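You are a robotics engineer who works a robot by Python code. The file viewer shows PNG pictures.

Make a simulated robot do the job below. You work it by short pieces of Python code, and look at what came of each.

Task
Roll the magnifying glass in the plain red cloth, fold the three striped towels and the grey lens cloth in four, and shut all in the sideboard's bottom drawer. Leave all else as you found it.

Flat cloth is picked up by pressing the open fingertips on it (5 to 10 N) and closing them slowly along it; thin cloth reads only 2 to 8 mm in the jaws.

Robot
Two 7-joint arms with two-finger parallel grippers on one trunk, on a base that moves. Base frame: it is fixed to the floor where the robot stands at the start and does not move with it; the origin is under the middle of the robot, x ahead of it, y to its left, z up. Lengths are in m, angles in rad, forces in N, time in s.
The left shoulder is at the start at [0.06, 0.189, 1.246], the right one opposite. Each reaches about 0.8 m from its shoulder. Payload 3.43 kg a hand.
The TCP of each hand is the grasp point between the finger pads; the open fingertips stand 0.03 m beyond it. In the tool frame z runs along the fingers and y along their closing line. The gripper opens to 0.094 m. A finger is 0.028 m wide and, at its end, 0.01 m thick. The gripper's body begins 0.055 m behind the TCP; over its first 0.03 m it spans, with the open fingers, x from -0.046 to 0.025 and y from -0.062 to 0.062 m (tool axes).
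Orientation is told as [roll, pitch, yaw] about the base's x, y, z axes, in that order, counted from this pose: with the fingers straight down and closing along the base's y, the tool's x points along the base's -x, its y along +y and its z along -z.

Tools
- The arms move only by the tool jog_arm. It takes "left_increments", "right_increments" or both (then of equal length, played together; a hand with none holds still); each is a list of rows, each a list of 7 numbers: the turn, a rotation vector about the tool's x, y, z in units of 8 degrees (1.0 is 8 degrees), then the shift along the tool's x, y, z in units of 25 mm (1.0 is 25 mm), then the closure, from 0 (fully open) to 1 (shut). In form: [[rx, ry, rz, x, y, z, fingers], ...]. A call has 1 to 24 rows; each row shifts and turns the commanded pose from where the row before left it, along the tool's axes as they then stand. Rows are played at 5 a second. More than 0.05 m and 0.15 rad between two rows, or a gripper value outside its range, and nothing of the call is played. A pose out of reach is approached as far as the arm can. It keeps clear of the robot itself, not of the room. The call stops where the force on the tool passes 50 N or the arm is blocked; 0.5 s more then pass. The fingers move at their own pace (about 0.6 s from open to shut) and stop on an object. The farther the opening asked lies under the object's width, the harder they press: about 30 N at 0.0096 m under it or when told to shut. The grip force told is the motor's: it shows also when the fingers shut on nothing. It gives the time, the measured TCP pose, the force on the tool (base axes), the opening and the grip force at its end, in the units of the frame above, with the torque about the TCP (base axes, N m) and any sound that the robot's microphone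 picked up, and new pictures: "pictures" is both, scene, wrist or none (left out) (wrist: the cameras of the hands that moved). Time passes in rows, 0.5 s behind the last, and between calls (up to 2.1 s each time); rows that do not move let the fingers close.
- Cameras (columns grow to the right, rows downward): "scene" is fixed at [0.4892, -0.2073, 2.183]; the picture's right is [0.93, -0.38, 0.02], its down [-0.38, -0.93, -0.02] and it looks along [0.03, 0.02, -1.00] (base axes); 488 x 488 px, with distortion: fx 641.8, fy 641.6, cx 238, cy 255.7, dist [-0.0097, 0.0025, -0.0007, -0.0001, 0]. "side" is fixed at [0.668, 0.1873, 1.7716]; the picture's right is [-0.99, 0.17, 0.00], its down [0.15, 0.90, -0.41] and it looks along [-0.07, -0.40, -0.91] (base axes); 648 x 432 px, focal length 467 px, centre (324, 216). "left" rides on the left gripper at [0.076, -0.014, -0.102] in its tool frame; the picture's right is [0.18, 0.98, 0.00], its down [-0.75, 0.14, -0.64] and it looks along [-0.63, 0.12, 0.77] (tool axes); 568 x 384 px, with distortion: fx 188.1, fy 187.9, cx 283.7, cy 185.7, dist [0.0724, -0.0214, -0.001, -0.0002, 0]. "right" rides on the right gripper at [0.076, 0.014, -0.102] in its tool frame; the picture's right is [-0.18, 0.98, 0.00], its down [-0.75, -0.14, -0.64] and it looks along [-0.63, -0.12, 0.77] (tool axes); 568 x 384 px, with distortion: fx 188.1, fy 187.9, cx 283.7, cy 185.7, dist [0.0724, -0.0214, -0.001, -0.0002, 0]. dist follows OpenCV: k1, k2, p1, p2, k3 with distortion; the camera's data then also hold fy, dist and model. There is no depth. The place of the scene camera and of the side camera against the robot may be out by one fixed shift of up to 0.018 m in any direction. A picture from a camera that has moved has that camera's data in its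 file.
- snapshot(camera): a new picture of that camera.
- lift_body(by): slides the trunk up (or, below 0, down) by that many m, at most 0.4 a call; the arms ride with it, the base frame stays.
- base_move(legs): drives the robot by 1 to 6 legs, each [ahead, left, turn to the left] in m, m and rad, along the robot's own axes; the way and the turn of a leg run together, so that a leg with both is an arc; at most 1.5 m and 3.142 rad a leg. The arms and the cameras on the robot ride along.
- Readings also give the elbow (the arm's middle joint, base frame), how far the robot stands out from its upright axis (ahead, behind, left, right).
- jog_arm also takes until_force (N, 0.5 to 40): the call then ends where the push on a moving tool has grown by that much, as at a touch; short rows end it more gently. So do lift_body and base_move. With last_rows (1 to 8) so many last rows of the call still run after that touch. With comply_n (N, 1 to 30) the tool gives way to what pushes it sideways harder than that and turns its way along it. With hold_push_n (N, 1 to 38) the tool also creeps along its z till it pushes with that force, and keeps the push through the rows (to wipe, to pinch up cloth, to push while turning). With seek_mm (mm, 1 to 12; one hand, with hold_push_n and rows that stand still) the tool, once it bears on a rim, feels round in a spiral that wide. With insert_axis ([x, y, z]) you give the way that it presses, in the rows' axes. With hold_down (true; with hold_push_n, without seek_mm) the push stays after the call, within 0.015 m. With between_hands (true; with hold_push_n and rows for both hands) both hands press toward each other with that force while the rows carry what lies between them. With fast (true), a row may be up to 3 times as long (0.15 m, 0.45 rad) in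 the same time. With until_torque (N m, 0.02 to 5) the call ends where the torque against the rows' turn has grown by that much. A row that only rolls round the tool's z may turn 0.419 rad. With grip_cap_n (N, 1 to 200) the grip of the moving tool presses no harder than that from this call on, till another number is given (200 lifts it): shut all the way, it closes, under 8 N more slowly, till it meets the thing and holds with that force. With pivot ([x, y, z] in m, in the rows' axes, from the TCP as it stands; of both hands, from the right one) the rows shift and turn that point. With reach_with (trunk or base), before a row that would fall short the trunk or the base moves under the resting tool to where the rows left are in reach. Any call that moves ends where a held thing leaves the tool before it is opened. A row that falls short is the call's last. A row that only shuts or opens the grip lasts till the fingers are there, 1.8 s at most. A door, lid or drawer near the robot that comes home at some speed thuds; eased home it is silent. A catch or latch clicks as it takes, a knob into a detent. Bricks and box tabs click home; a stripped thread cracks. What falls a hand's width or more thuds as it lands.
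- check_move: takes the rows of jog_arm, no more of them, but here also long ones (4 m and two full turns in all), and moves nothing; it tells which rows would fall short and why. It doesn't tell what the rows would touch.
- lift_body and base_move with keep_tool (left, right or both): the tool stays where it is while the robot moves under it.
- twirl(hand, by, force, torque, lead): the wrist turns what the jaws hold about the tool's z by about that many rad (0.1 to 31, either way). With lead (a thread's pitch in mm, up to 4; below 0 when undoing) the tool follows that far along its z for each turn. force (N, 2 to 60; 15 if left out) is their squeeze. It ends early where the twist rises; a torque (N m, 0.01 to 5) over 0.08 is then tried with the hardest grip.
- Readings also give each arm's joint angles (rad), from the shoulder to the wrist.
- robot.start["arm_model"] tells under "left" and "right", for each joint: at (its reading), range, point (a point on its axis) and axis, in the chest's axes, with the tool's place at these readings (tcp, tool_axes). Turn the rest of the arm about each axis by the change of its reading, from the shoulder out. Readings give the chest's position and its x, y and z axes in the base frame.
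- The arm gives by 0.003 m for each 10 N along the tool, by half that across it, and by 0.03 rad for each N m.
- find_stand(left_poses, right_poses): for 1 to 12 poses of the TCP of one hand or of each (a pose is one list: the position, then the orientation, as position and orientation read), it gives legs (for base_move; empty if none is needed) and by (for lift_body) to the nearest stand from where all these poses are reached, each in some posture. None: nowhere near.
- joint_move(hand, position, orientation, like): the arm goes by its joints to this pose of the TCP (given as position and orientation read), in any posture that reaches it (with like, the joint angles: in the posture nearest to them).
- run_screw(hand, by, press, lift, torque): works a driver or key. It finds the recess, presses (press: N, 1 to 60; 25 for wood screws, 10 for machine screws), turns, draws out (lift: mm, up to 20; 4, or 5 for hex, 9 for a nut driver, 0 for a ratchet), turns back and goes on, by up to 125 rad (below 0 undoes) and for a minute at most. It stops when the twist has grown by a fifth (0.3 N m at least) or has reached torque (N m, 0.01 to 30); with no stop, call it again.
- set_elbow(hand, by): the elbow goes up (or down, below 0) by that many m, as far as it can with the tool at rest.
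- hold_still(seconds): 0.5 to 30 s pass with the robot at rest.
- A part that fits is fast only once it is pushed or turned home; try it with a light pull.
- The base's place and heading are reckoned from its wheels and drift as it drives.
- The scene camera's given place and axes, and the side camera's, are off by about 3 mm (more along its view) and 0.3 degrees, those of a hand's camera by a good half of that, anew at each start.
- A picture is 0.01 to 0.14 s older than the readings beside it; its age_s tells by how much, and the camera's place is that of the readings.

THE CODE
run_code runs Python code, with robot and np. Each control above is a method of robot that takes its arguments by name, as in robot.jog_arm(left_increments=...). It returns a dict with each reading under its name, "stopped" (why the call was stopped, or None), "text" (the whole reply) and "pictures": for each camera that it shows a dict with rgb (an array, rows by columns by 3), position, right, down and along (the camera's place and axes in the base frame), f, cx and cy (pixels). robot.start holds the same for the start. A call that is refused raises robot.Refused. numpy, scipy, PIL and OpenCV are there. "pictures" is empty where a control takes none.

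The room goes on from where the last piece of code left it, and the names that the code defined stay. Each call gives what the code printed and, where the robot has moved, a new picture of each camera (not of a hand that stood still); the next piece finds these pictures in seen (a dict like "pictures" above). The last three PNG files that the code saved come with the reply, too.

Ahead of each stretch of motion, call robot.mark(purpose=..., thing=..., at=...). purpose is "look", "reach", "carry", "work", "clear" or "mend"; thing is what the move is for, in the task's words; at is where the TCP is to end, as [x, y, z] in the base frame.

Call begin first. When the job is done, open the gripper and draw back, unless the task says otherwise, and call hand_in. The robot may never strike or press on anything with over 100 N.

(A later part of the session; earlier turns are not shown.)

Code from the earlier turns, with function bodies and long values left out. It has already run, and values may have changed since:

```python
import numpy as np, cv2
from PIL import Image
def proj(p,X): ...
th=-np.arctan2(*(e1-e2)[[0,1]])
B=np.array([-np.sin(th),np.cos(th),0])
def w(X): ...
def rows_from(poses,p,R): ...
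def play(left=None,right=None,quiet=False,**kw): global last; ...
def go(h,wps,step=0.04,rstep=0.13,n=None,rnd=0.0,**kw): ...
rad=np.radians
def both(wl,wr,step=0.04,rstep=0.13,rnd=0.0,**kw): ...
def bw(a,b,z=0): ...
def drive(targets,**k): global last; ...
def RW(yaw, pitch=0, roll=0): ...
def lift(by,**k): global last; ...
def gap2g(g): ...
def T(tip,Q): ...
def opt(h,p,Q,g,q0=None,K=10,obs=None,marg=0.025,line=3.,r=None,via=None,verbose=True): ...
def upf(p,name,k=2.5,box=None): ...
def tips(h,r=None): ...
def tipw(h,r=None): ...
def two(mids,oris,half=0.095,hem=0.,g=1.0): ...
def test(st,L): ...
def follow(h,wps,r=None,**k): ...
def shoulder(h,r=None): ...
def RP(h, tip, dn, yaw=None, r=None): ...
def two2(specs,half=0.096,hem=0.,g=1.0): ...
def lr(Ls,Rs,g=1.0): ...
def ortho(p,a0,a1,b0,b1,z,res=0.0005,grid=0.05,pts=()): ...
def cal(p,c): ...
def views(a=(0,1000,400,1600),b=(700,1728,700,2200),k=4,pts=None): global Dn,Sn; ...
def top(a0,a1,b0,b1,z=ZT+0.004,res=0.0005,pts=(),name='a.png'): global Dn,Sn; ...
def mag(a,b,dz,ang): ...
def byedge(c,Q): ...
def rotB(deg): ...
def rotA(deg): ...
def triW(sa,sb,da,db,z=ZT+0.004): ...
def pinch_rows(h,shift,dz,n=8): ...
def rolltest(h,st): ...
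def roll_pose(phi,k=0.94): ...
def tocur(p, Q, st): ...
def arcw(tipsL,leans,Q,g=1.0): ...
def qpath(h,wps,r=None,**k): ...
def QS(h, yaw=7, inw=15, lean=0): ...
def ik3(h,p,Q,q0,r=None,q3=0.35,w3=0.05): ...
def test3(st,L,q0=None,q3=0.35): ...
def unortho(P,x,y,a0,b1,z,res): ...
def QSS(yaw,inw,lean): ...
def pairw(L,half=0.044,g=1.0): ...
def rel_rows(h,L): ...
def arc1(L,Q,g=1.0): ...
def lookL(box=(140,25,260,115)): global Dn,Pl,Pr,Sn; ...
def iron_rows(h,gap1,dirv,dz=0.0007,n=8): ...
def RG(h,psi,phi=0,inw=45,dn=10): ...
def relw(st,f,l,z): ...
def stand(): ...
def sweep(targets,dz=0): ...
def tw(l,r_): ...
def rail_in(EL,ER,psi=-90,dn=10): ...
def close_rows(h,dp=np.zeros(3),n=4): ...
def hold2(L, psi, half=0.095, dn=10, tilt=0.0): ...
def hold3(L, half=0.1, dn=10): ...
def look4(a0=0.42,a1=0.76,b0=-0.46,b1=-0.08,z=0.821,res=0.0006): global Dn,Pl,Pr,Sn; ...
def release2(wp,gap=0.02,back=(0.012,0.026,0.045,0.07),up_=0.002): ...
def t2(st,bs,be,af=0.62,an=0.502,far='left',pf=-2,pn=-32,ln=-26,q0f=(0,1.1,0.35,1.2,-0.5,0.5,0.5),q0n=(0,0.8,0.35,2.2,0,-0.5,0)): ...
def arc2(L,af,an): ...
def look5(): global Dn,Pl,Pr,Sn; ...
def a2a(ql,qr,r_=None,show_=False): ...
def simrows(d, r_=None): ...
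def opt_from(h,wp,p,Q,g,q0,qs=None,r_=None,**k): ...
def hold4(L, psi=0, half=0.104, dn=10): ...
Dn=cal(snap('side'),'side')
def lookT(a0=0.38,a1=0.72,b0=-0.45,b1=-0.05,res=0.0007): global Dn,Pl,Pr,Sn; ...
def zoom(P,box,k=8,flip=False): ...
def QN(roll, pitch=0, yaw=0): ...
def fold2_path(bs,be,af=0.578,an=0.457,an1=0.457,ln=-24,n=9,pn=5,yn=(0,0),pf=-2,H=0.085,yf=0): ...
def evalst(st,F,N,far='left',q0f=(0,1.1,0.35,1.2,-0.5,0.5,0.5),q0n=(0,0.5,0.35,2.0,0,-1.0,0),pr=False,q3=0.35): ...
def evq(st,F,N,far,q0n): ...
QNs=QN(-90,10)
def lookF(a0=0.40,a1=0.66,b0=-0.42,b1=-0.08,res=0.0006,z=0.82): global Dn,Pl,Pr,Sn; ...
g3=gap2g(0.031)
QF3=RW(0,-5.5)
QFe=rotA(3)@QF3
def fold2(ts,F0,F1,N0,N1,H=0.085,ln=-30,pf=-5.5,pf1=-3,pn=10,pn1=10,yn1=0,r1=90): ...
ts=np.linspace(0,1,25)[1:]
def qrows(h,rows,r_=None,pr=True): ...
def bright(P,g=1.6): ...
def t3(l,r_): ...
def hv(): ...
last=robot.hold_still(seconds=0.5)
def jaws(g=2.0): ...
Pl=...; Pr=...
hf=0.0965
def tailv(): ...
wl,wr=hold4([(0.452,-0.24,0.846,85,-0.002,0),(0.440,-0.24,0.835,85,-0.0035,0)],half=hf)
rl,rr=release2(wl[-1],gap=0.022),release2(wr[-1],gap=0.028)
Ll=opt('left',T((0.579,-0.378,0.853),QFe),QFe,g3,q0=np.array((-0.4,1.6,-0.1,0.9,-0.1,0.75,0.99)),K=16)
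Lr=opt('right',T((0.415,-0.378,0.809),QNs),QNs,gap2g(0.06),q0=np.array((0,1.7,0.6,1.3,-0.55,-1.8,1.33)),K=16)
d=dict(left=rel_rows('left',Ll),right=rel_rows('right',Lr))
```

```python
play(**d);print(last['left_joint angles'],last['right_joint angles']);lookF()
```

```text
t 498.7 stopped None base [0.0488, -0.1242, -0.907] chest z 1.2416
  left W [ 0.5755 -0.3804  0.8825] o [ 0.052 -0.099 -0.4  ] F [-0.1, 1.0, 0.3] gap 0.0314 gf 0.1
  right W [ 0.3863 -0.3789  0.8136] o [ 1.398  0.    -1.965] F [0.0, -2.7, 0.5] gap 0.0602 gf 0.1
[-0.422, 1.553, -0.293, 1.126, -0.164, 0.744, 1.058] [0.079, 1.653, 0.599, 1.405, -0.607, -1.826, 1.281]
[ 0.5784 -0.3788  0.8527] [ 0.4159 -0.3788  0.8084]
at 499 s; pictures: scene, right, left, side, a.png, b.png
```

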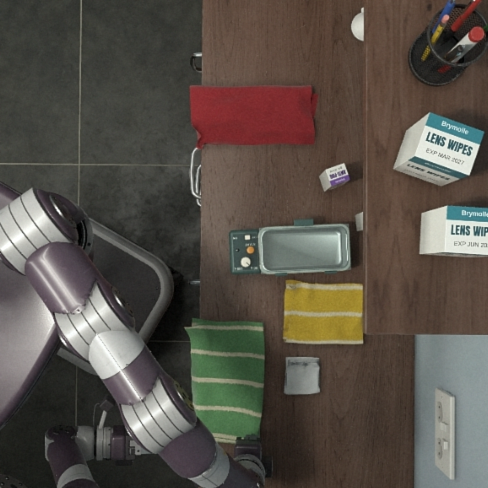

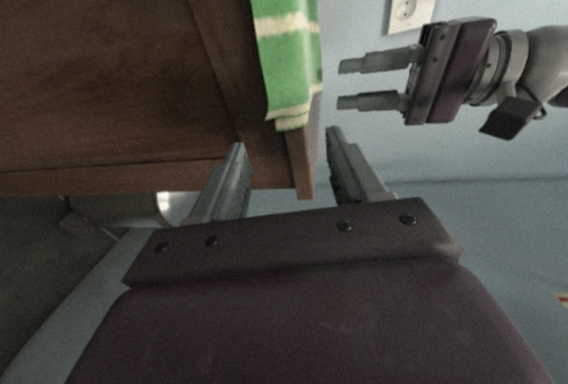

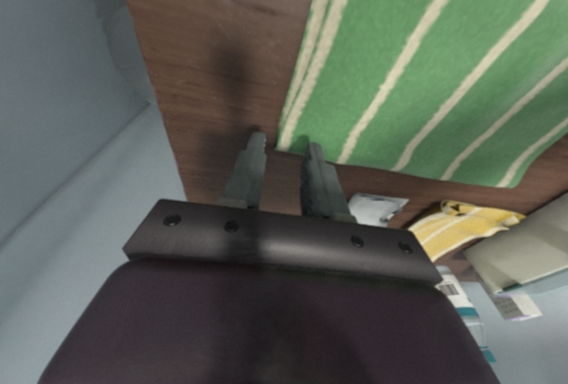

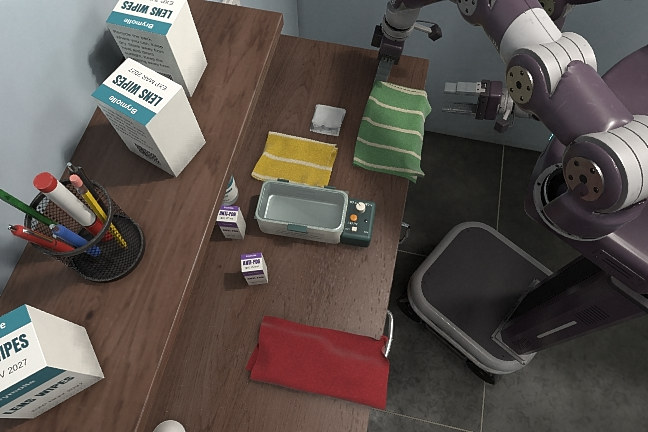

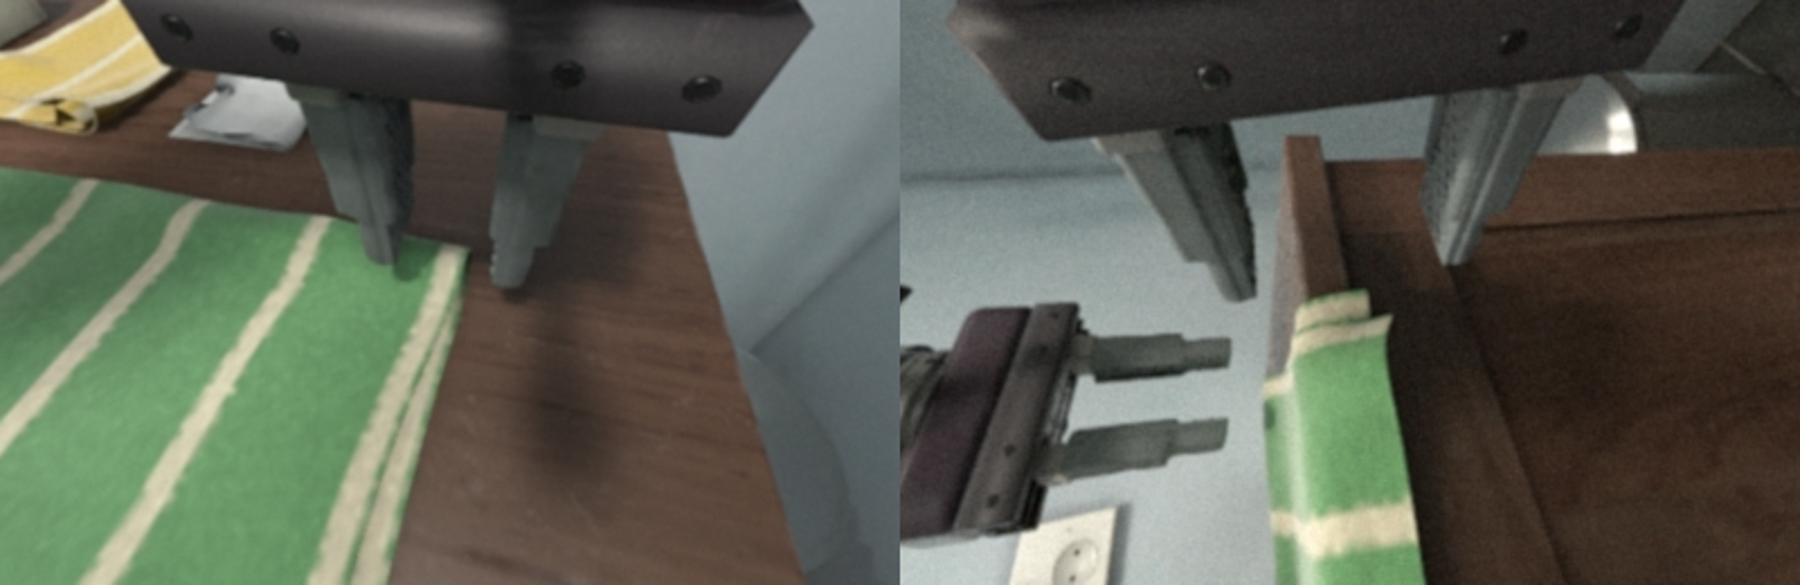

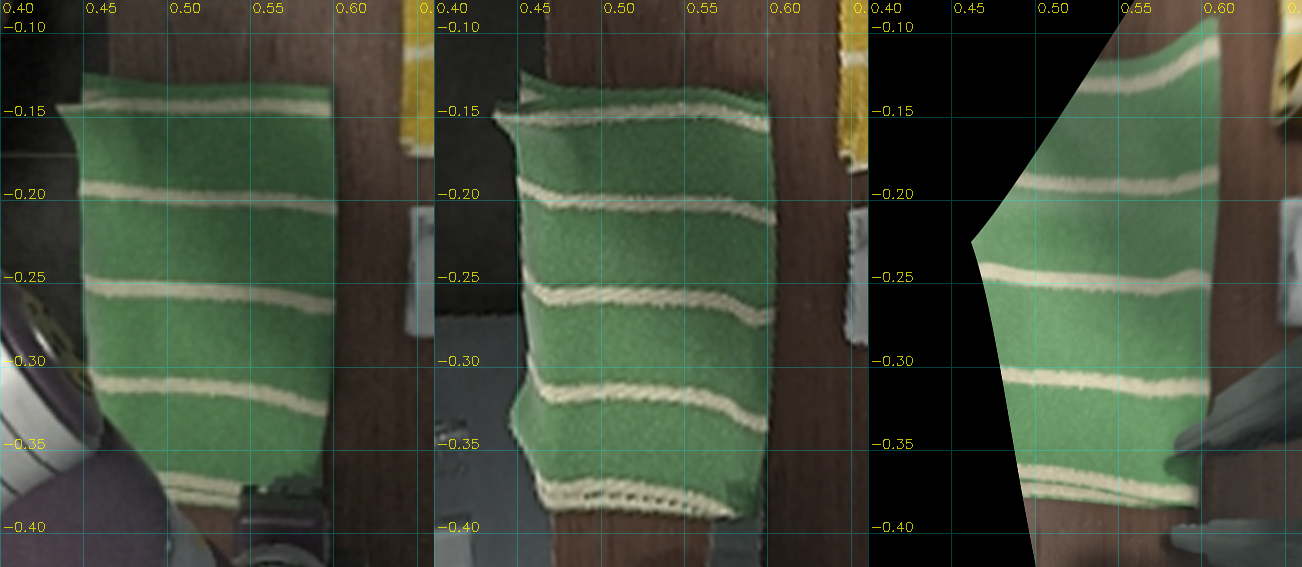

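```python
go('left',[(T((0.579,-0.3738,0.829),QFe),QFe,g3)],step=0.012)
go('left',[(T((0.579,-0.3738,0.817),QFe),QFe,g3)],step=0.002,until_force=2.5);print(tipw('left'))
play(left=pinch_rows('left',-B*0.0135,0.0010,n=7));print(tipw('left'))
robot.mark(purpose='reach',thing='green striped towel',at=[float(x) for x in T((0.457,-0.38,0.815),QNs)])
t_=tipw('left')
d=both([(T(t_+[0.001,0,0.007],QF3),QF3,1.0),(T(t_+[0.011,0.001,0.017],QF3),QF3,1.0)],[(T((0.425,-0.381,0.807),QNs),QNs,gap2g(0.06))],step=0.008)
play(**d);lookF()
```

```text
t 500.4 stopped None base [0.0488, -0.1242, -0.907] chest z 1.2417
  left W [ 0.5754 -0.3747  0.8586] o [ 0.054 -0.091 -0.409] F [0.1, 0.6, 0.2] gap 0.0314 gf 0.0
t 502.2 stopped stopped in row 6 (left hand): the force on the tool changed by as much as was asked; the commanded pose now lies on the row's line, as far along as the tool got base [0.0488, -0.1242, -0.907] chest z 1.2416
  left W [ 0.5757 -0.3755  0.8509] o [ 0.056 -0.098 -0.4  ] F [0.1, 0.7, 1.3] gap 0.0314 gf 0.4
[ 0.5786 -0.3738  0.8211]
t 504.1 stopped None base [0.0488, -0.1242, -0.907] chest z 1.2418
  left W [ 0.5765 -0.3882  0.8512] o [ 0.059 -0.093 -0.398] F [1.0, 1.6, 4.5] gap 0.0072 gf 5.3
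[ 0.5793 -0.3864  0.8214]
t 505.9 stopped None base [0.0488, -0.1242, -0.907] chest z 1.2418
  left W [ 0.587  -0.3855  0.8671] o [-0.005 -0.099 -0.401] F [0.0, 0.4, 0.1] gap 0.0019 gf 29.1
  right W [ 0.3946 -0.3812  0.8121] o [ 1.398  0.    -1.965] F [0.1, -2.8, 0.4] gap 0.0602 gf 0.2
[ 0.5899 -0.3857  0.8372] [ 0.4241 -0.3811  0.8069]
at 506 s; pictures: scene, right, left, side, a.png, b.png
```

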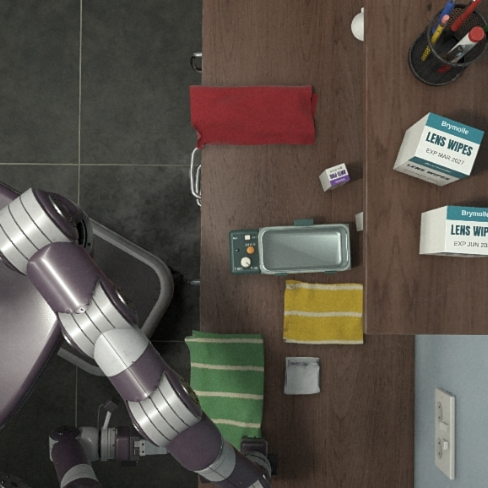

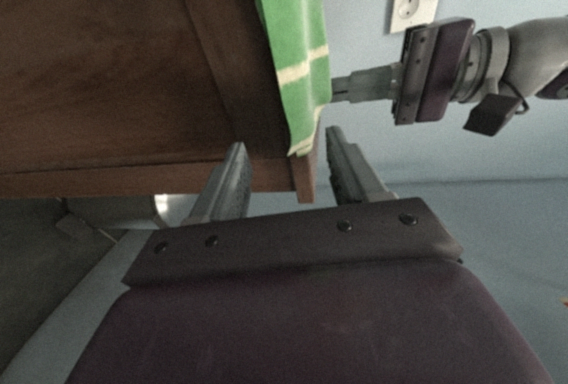

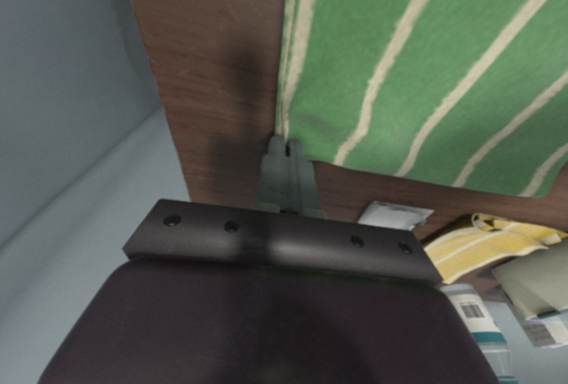

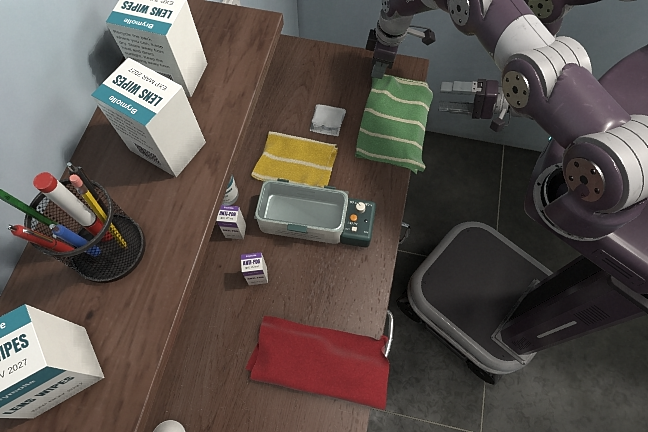

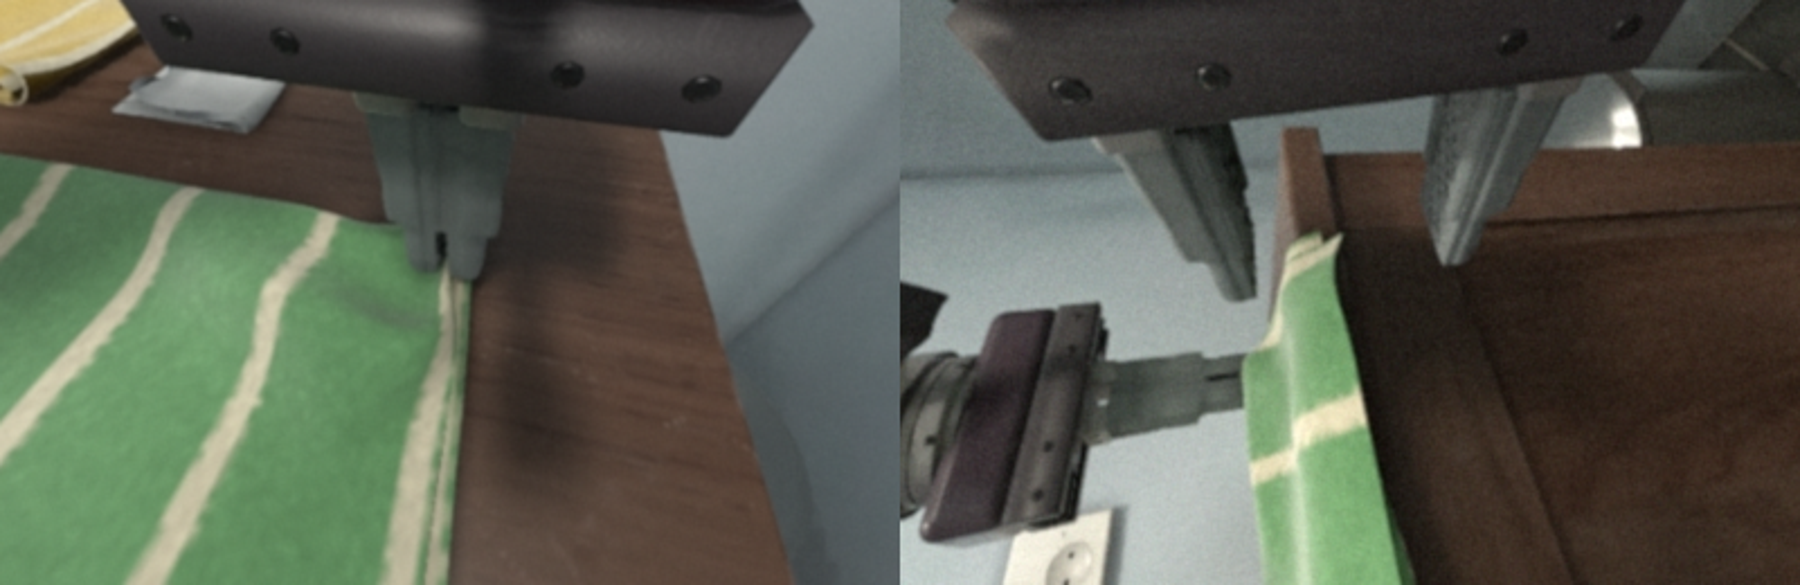

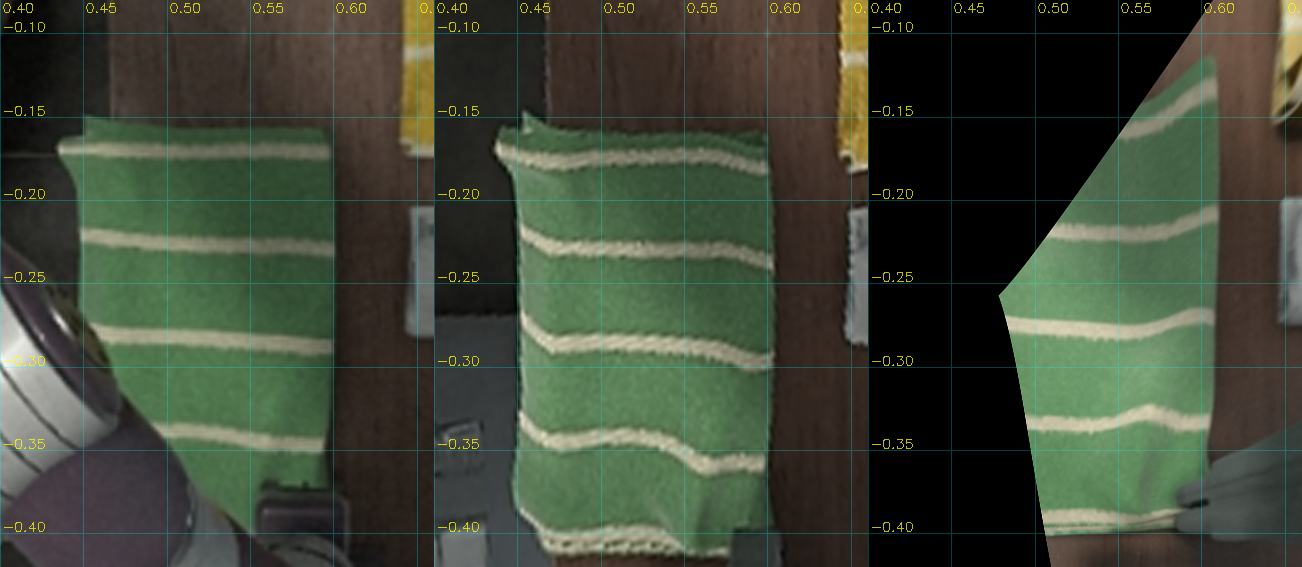

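```python
Image.fromarray(np.hstack([zoom(bright(Pl,1.6),(245,60,345,180),k=6),zoom(bright(Pr,1.4),(260,70,360,190),k=6),zoom(bright(Dn,1.4),(355,55,445,175),k=6)])).save('a.png')
print(proj(Pr,[bw(0.4623,-0.4887,0.817),bw(0.4623,-0.4887,0.7978),bw(0.4623,-0.40,0.817),bw(0.45,-0.40,0.81)]).round(1))
```

```text
[[312.1 208.4]
 [297.6 208.4]
 [304.3 148.4]
 [295.9 155.5]]
at 506 s; pictures: a.png
```

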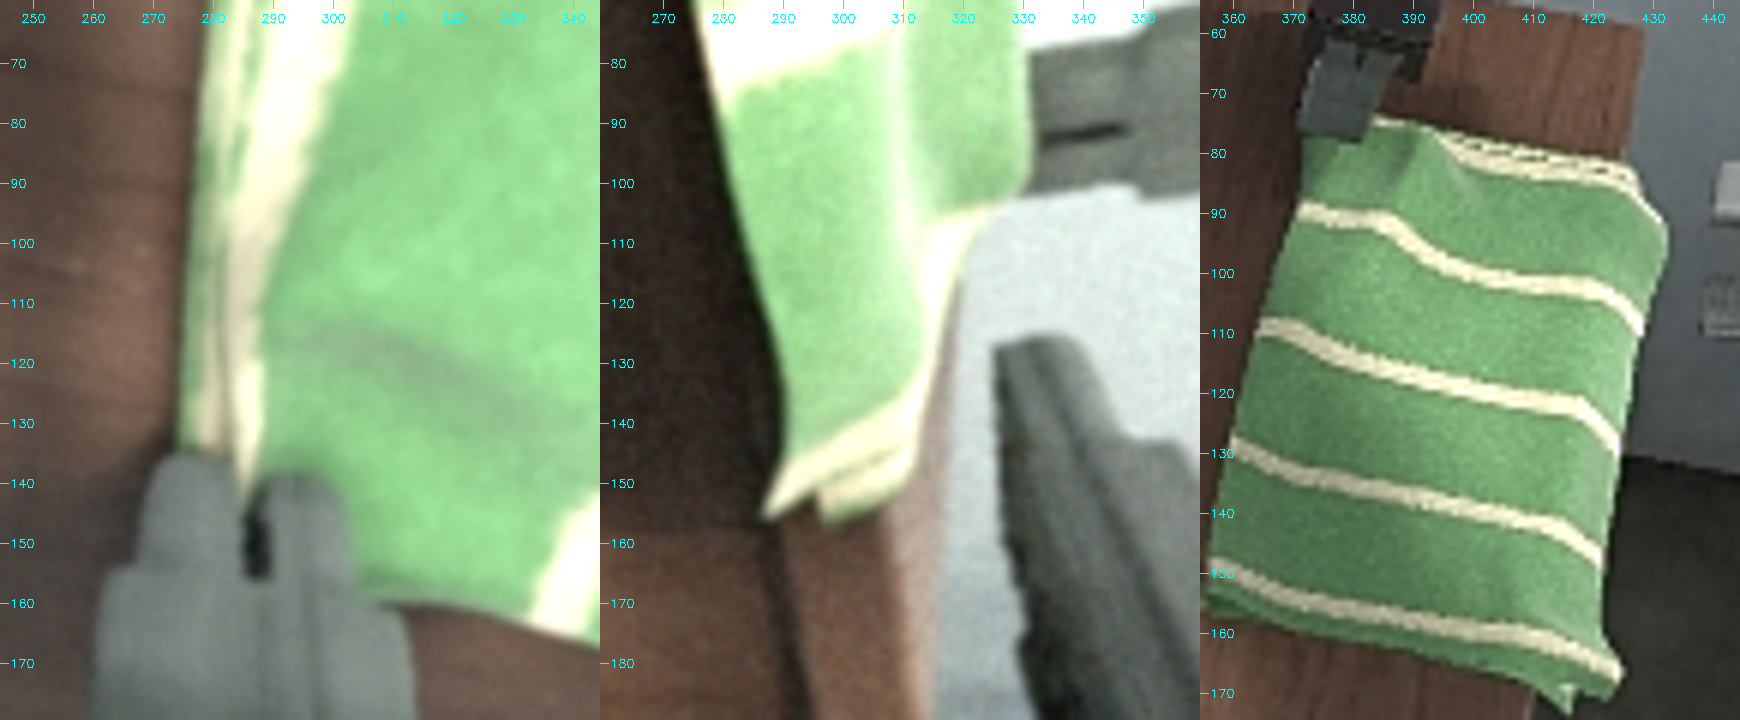

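```python
def scoop(h,Q,bn,a1=0.459,z0=0.809,z1=0.8205,gap=0.056,pn=10):
    da=gap/2*np.sin(rad(pn))
    go(h,[(T((0.445,bn,z0),Q),Q,gap2g(gap+0.004)),(T((a1+da,bn,z0+0.001),Q),Q,gap2g(gap))],step=0.014,until_force=6)
    L=[(T((a1+da*(1-t),bn,z0+0.001+(z1-z0-0.001)*t),Q),Q,gap2g(gap*(1-t))) for t in np.linspace(0.2,1,5)];L+=[L[-1]]*2
    play(**{h:rel_rows(h,L)})
scoop('right',QNs,-0.386,a1=0.4605);lookF()
```

```text
t 507.9 stopped None base [0.0488, -0.1242, -0.907] chest z 1.2418
  right W [ 0.4359 -0.3856  0.8152] o [ 1.396  0.004 -1.974] F [-0.1, -2.6, 0.6] gap 0.0564 gf 0.0
t 509.4 stopped None base [0.0488, -0.1242, -0.907] chest z 1.2417
  right W [ 0.4308 -0.386   0.826 ] o [ 1.394 -0.002 -1.969] F [0.6, -2.6, 0.3] gap 0.0026 gf 29.9
[ 0.59   -0.3857  0.8371] [ 0.4604 -0.386   0.8207]
at 510 s; pictures: scene, right, side, a.png, b.png
```

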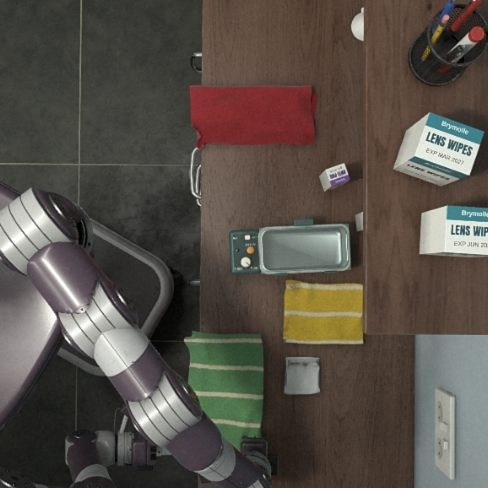

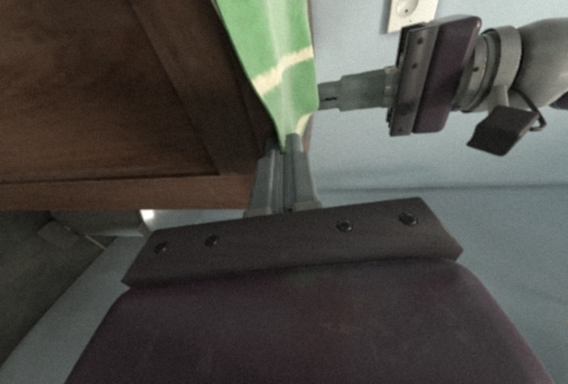

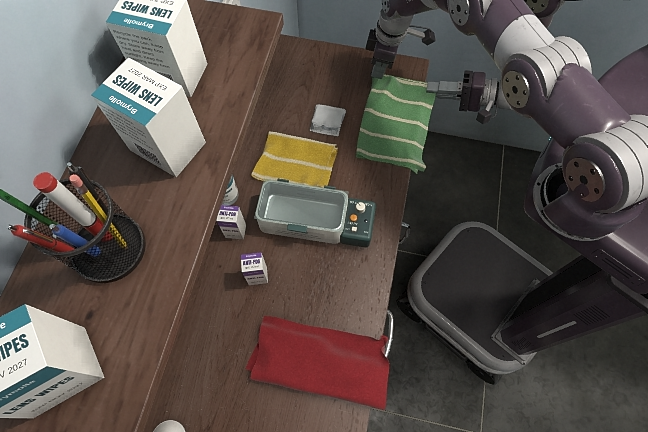

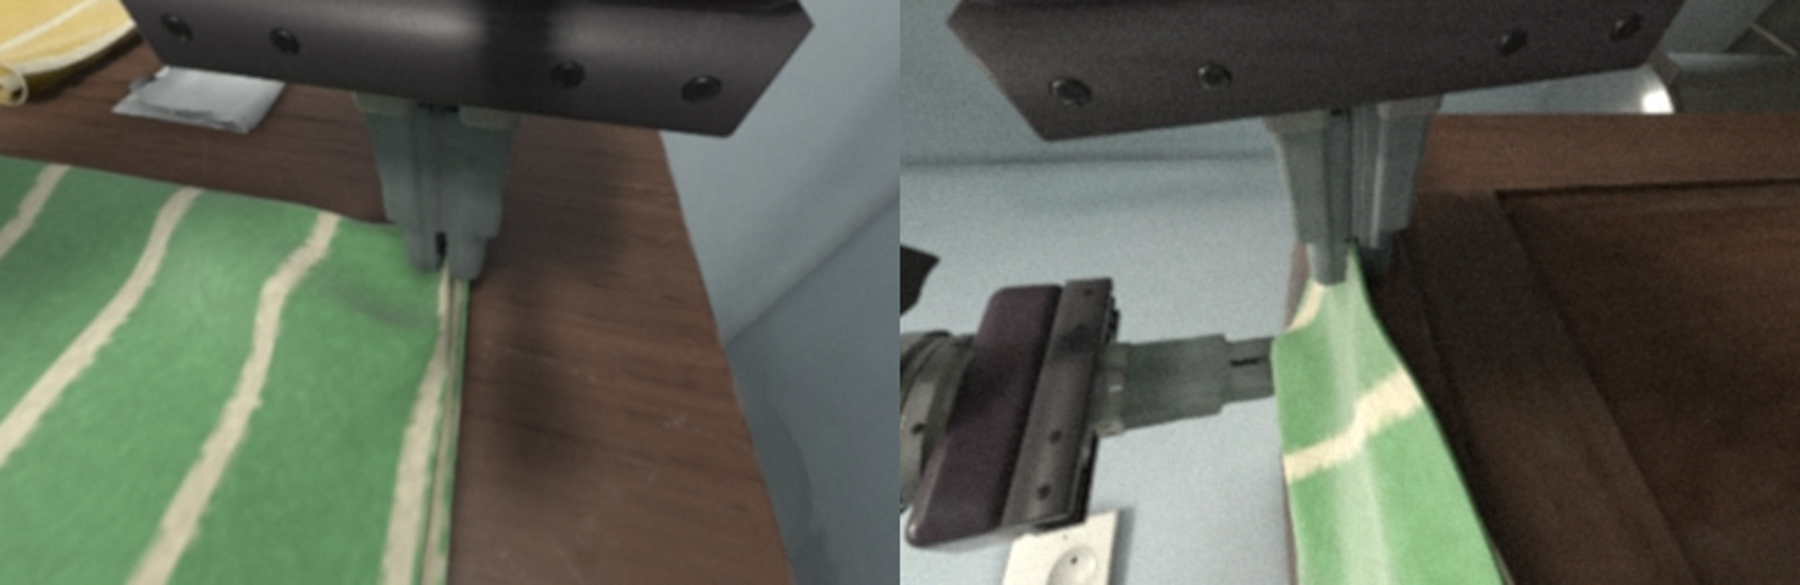

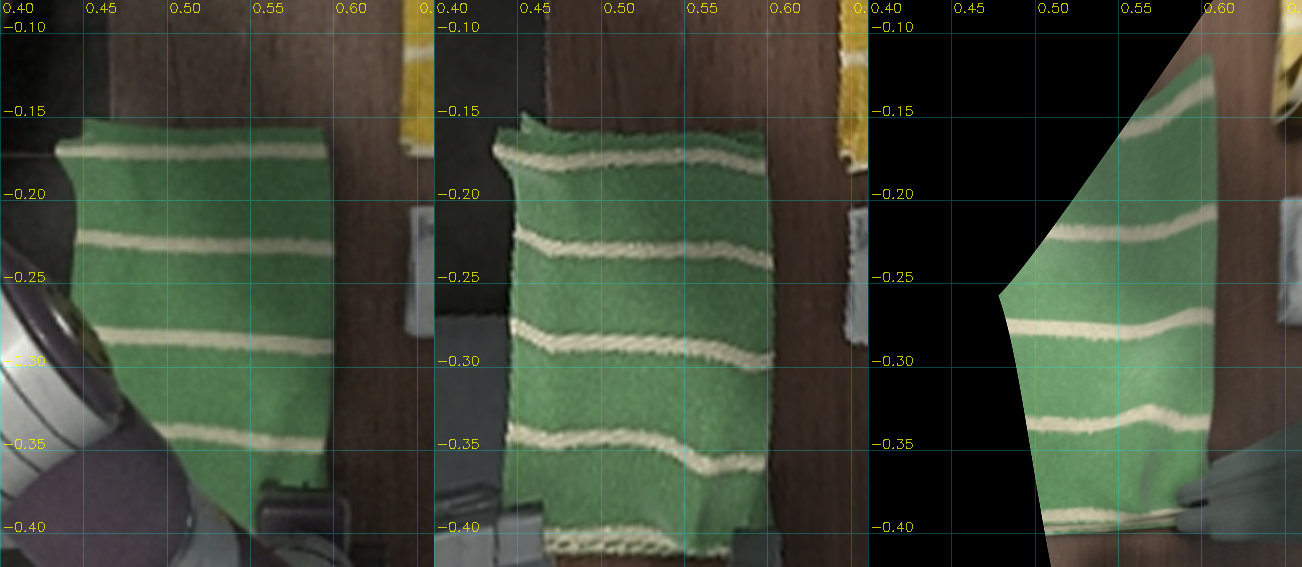

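```python
F0,N0=tipw('left'),tipw('right');F1=(0.586,-0.163,0.848);N1=(0.456,-0.165,0.838)
F,N=fold2(ts,F0,F1,N0,N1,H=0.078,pn1=18,yn1=14)
d=dict(left=rel_rows('left',F),right=rel_rows('right',N));simrows(d)
c=robot.check_move(left_increments=d['left'],right_increments=d['right'])['text'];print(c[:400])
robot.mark(purpose='work',thing='green striped towel',at=[float(x) for x in N[-1][0]])
play(left=rel_rows('left',F[:5]),right=rel_rows('right',N[:5]));lookF()
```

```text
arm gaps [0.12  0.122 0.123 0.123 0.123 0.122 0.12  0.117 0.115 0.112 0.109 0.107
 0.106 0.105 0.105 0.107 0.106 0.101 0.096 0.093 0.091 0.092 0.094 0.098] 
hand gaps [0.109 0.106 0.103 0.101 0.1   0.1   0.1   0.101 0.103 0.105 0.108 0.111
 0.114 0.114 0.115 0.113 0.111 0.109 0.107 0.106 0.106 0.107 0.108 0.11 ] 
 {'lcleaner': 0.027, 'lpanel': 0.044} [ 0.27  0.85  0.69  1.48  1.72  0.5  -1.43] [-0.88  1.38  0.65  1.55  0.12 -1.69 -1.52]
every row is in reach
t 511.1 stopped None base [0.0488, -0.1242, -0.907] chest z 1.2417
  left W [ 0.5864 -0.3591  0.9073] o [-0.107 -0.089 -0.384] F [0.5, 0.4, 0.3] gap 0.0019 gf 28.9
  right W [ 0.431  -0.3647  0.8758] o [ 1.319 -0.642 -1.765] F [0.2, -2.7, 0.2] gap 0.0026 gf 30.2
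[ 0.5891 -0.3623  0.8776] [ 0.4604 -0.3632  0.8698]
at 511 s; pictures: scene, right, left, side, a.png, b.png
```

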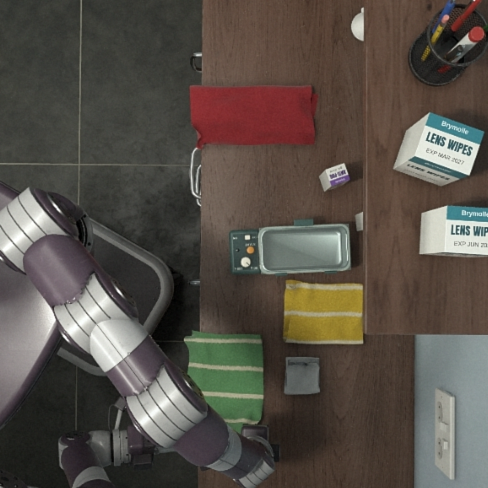

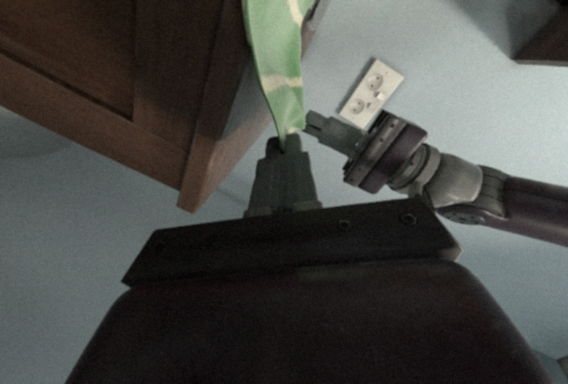

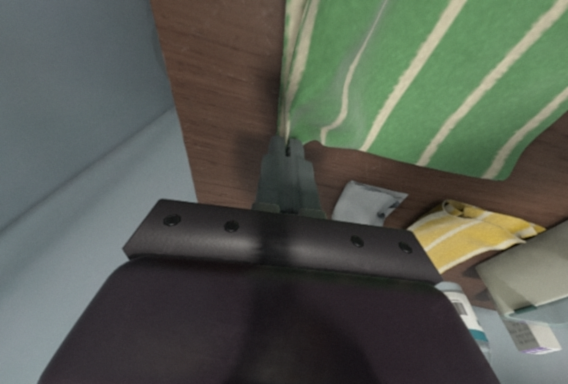

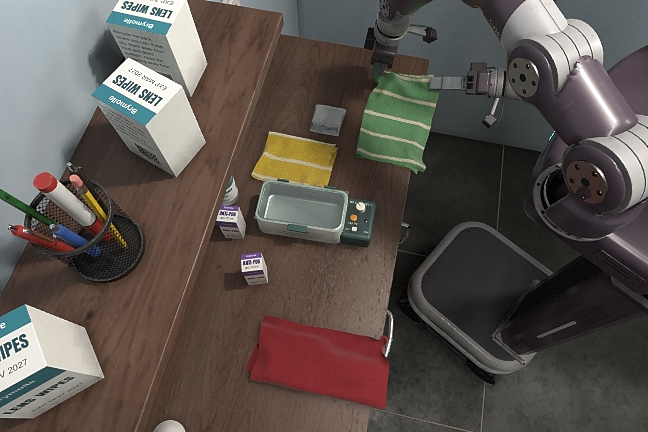

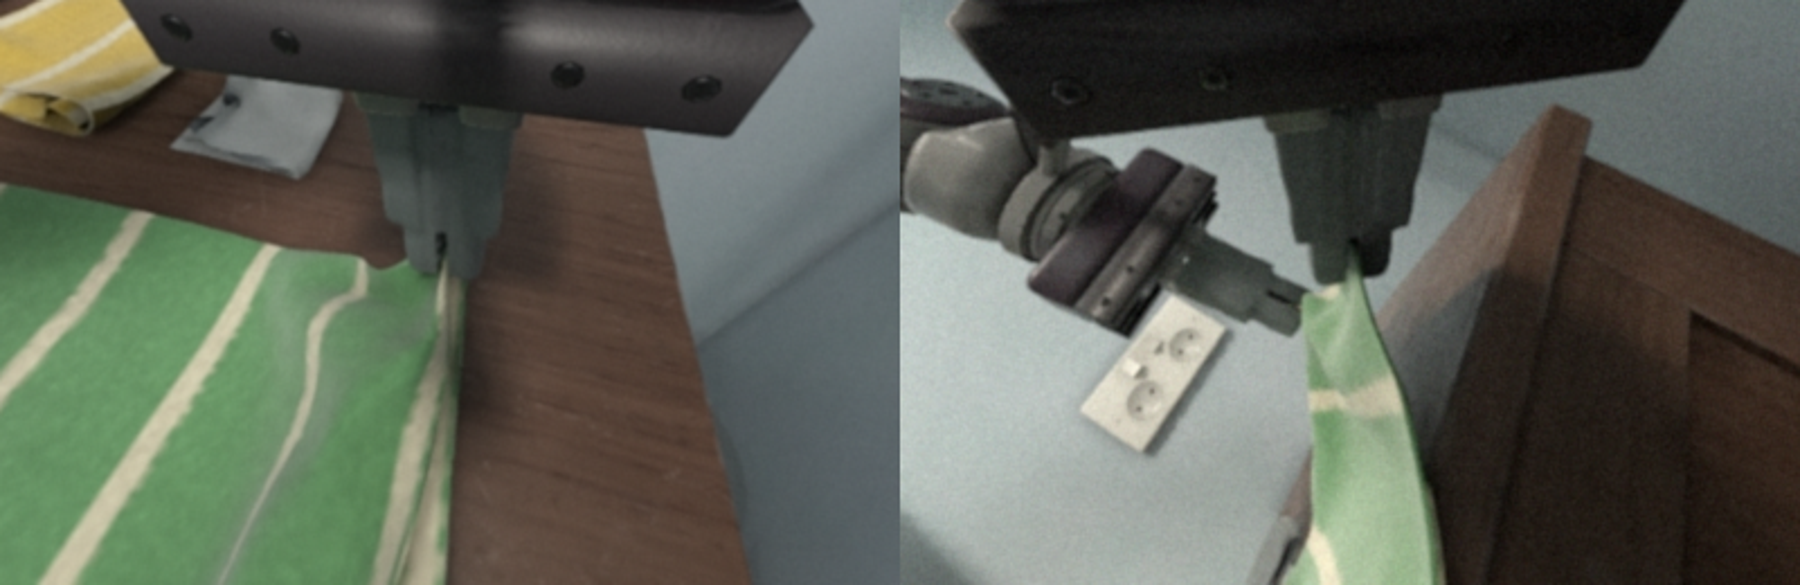

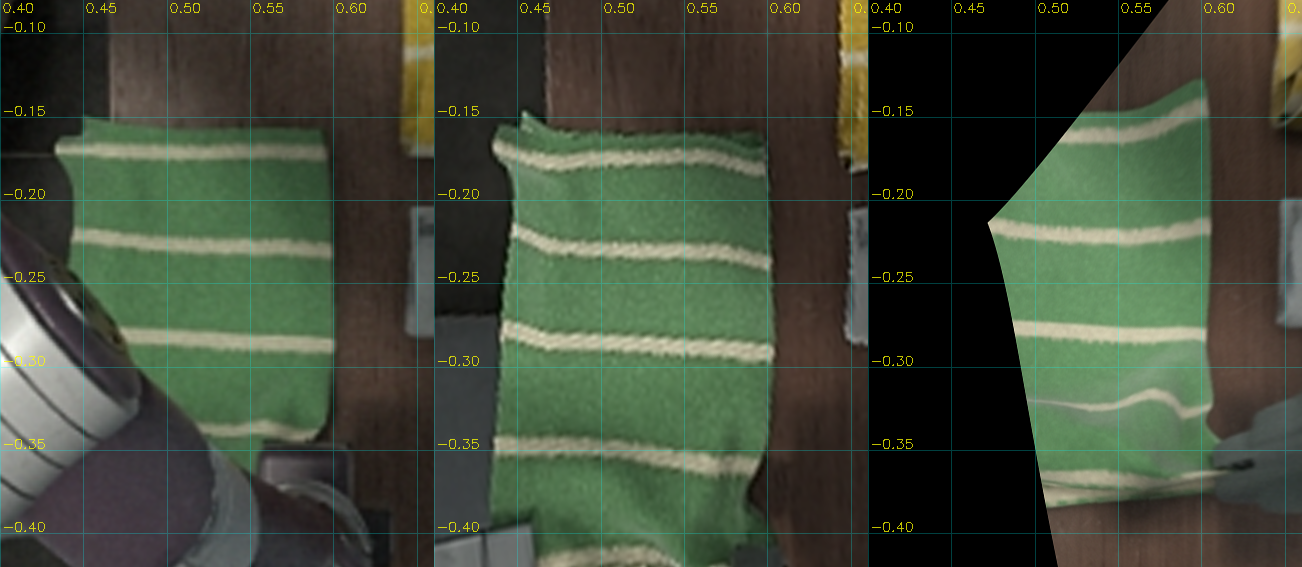

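```python
play(left=rel_rows('left',F[5:22]),right=rel_rows('right',N[5:22]));lookF()
```

```text
t 515.0 stopped None base [0.0488, -0.1242, -0.907] chest z 1.2404
  left W [ 0.5853 -0.1522  0.8905] o [-0.484 -0.047 -0.375] F [-2.1, 2.2, 0.4] gap 0.0019 gf 28.2
  right W [ 0.429  -0.1739  0.8667] o [-1.253 -0.252  1.316] F [2.0, -4.5, 0.5] gap 0.0026 gf 29.6
[ 0.5869 -0.1661  0.864 ] [ 0.4568 -0.1676  0.8576]
at 515 s; pictures: scene, right, left, side, a.png, b.png
```

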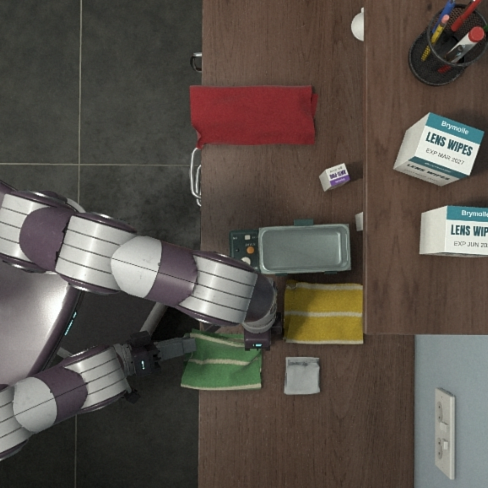

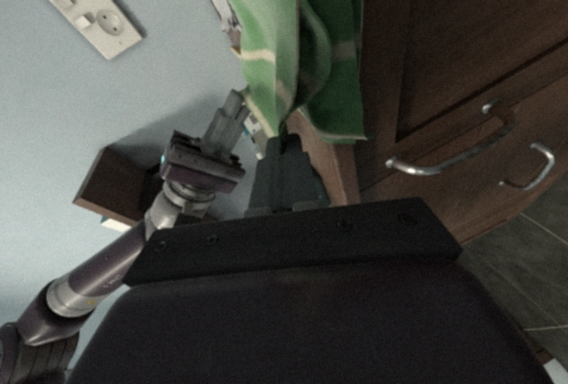

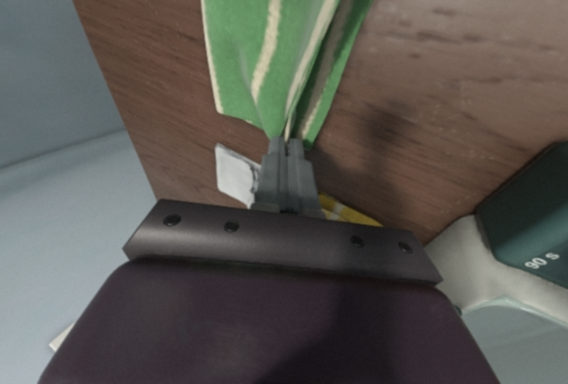

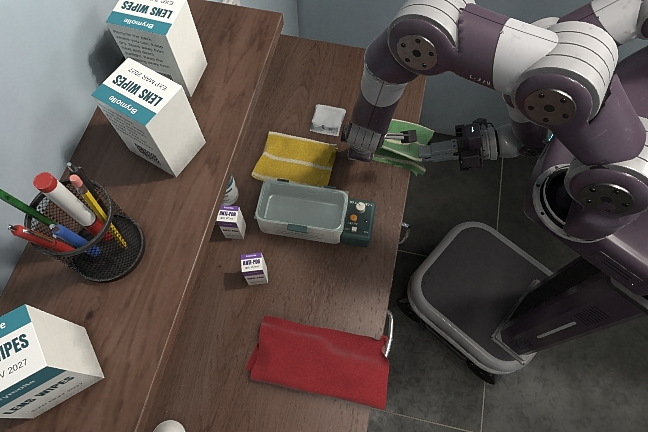

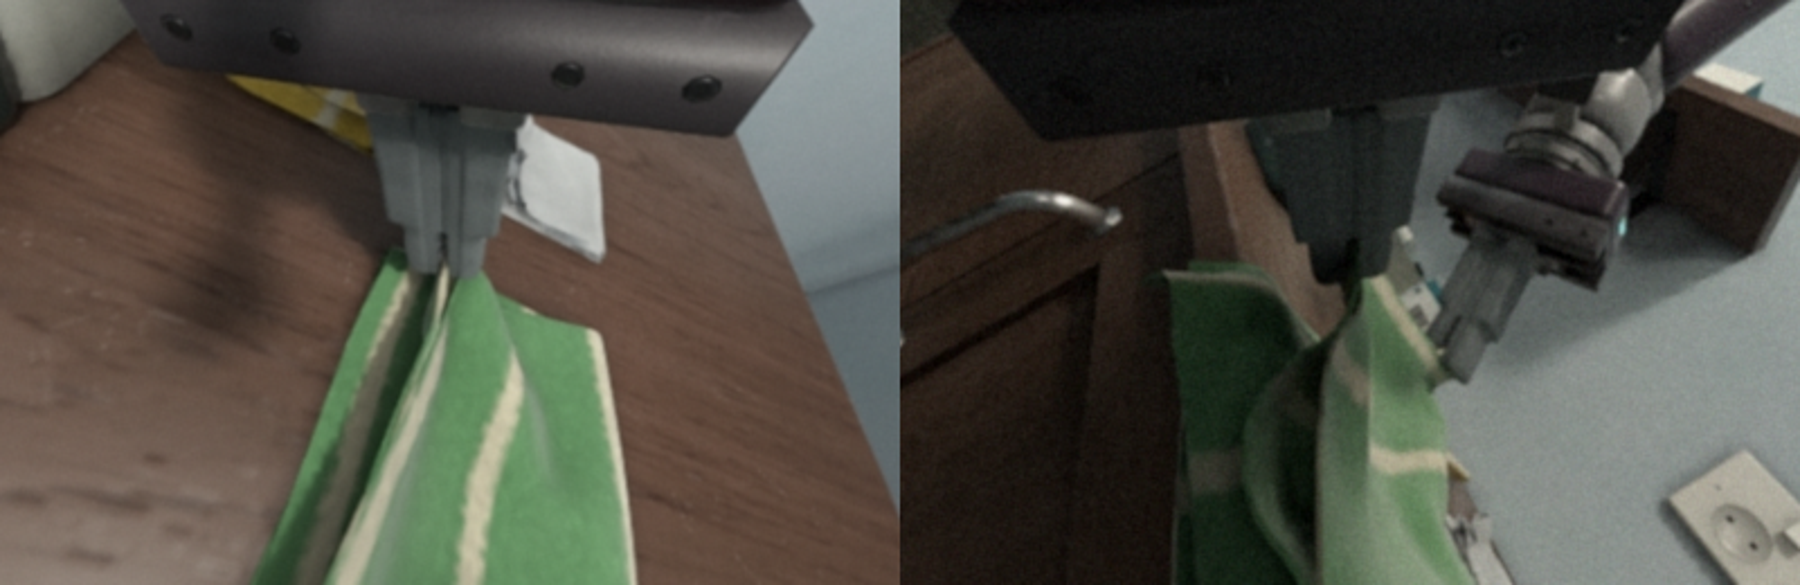

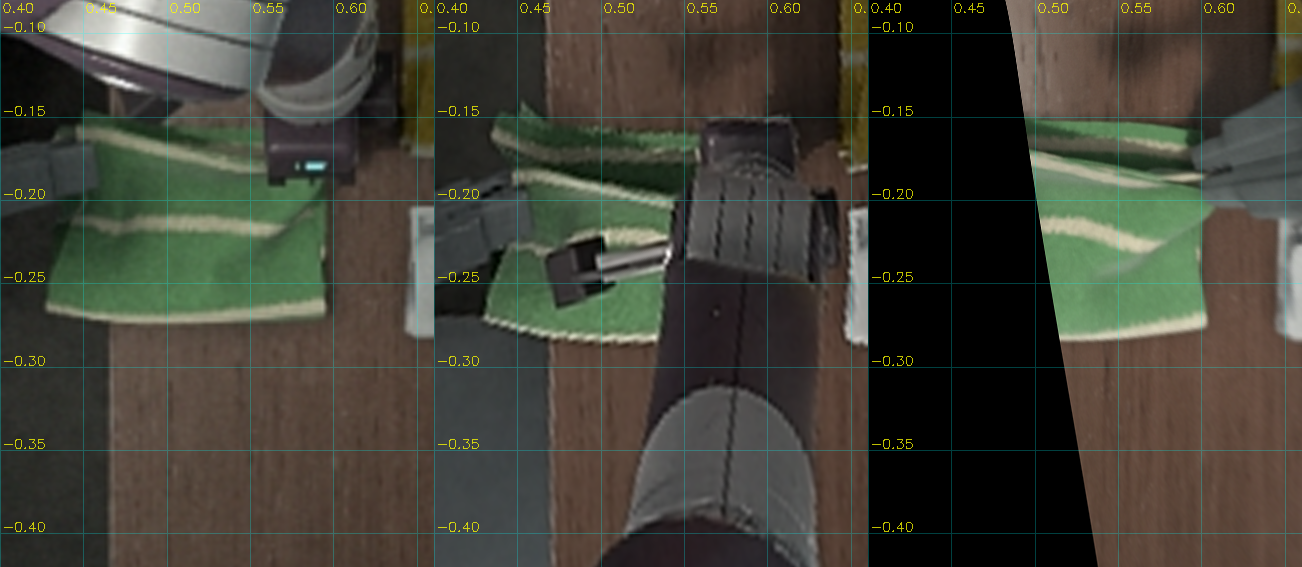

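```python
def finish2(Ff,Nn,yn=15):
    Qf=rotA(-33)@RW(0,-3);Qn=QN(90,18,yn);Ff=np.array(Ff);Nn=np.array(Nn)
    Lf=[(T(Ff,Qf),Qf,1.0)];Ln=[(T(Nn,Qn),Qn,1.0)];g2=gap2g(0.022)
    Rf=release2(Lf[-1],gap=0.018,back=(0.010,0.022,0.036,0.05))
    Rn=[(Ln[-1][0],Qn,g2)]*2
    for dp,Q_ in(((-0.01,-0.003,0.001),Qn),((-0.023,-0.009,0.002),QN(90,19,yn+4)),((-0.035,-0.017,0.005),QN(85,20,yn+7)),((-0.047,-0.03,0.011),QN(80,20,yn+10))): Rn.append((T(Nn+dp,Q_),Q_,g2))
    d=both(Lf,Ln,step=0.01,rstep=0.09)
    dd=dict(left=d['left']+rows_from(Rf,*Lf[-1][:2]),right=d['right']+rows_from(Rn,*Ln[-1][:2]));simrows(dd)
    c=robot.check_move(left_increments=dd['left'],right_increments=dd['right'])['text'];print(c[:300])
    return d,Rf,Rn,'would fall short' not in c
d,Rf,Rn,ok=finish2((0.582,-0.159,0.843),(0.456,-0.164,0.837))
if ok:
    play(**d)
    robot.mark(purpose='clear',thing='green striped towel',at=[float(x) for x in Rn[-1][0]])
    play(left=rel_rows('left',Rf),right=rel_rows('right',Rn));lookF()
```

```text
arm gaps [0.093 0.096 0.099 0.103 0.103 0.103 0.104 0.127 0.149 0.179] 
hand gaps [0.107 0.107 0.108 0.109 0.109 0.109 0.124 0.145 0.165 0.19 ] 
 {'lcleaner': 0.016, 'lpanel': 0.031} [ 0.38  0.81  0.55  1.72  1.69  0.56 -1.52] [-0.52  1.33  0.74  1.66 -0.41 -1.76 -1.63]
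every row is in reach
t 517.0 stopped None base [0.0488, -0.1242, -0.907] chest z 1.2404
  left W [ 0.5806 -0.1437  0.8677] o [-0.576 -0.042 -0.37 ] F [-0.3, 1.4, 1.0] gap 0.0019 gf 28.2
  right W [ 0.4276 -0.1728  0.8466] o [-1.257  0.     1.436] F [0.8, -3.0, 0.3] gap 0.0026 gf 29.7
t 519.1 stopped None base [0.0488, -0.1242, -0.907] chest z 1.2403
  left W [ 0.5777 -0.1152  0.9123] o [-0.578 -0.049 -0.37 ] F [0.9, 0.6, 0.8] gap 0.018 gf 0.1
  right W [ 0.3834 -0.2053  0.8578] o [-1.22  -0.157  1.548] F [-0.2, -2.2, 0.2] gap 0.0216 gf 0.1
[ 0.5794 -0.1316  0.8872] [ 0.409  -0.1935  0.8476]
at 519 s; pictures: scene, right, left, side, a.png, b.png
```

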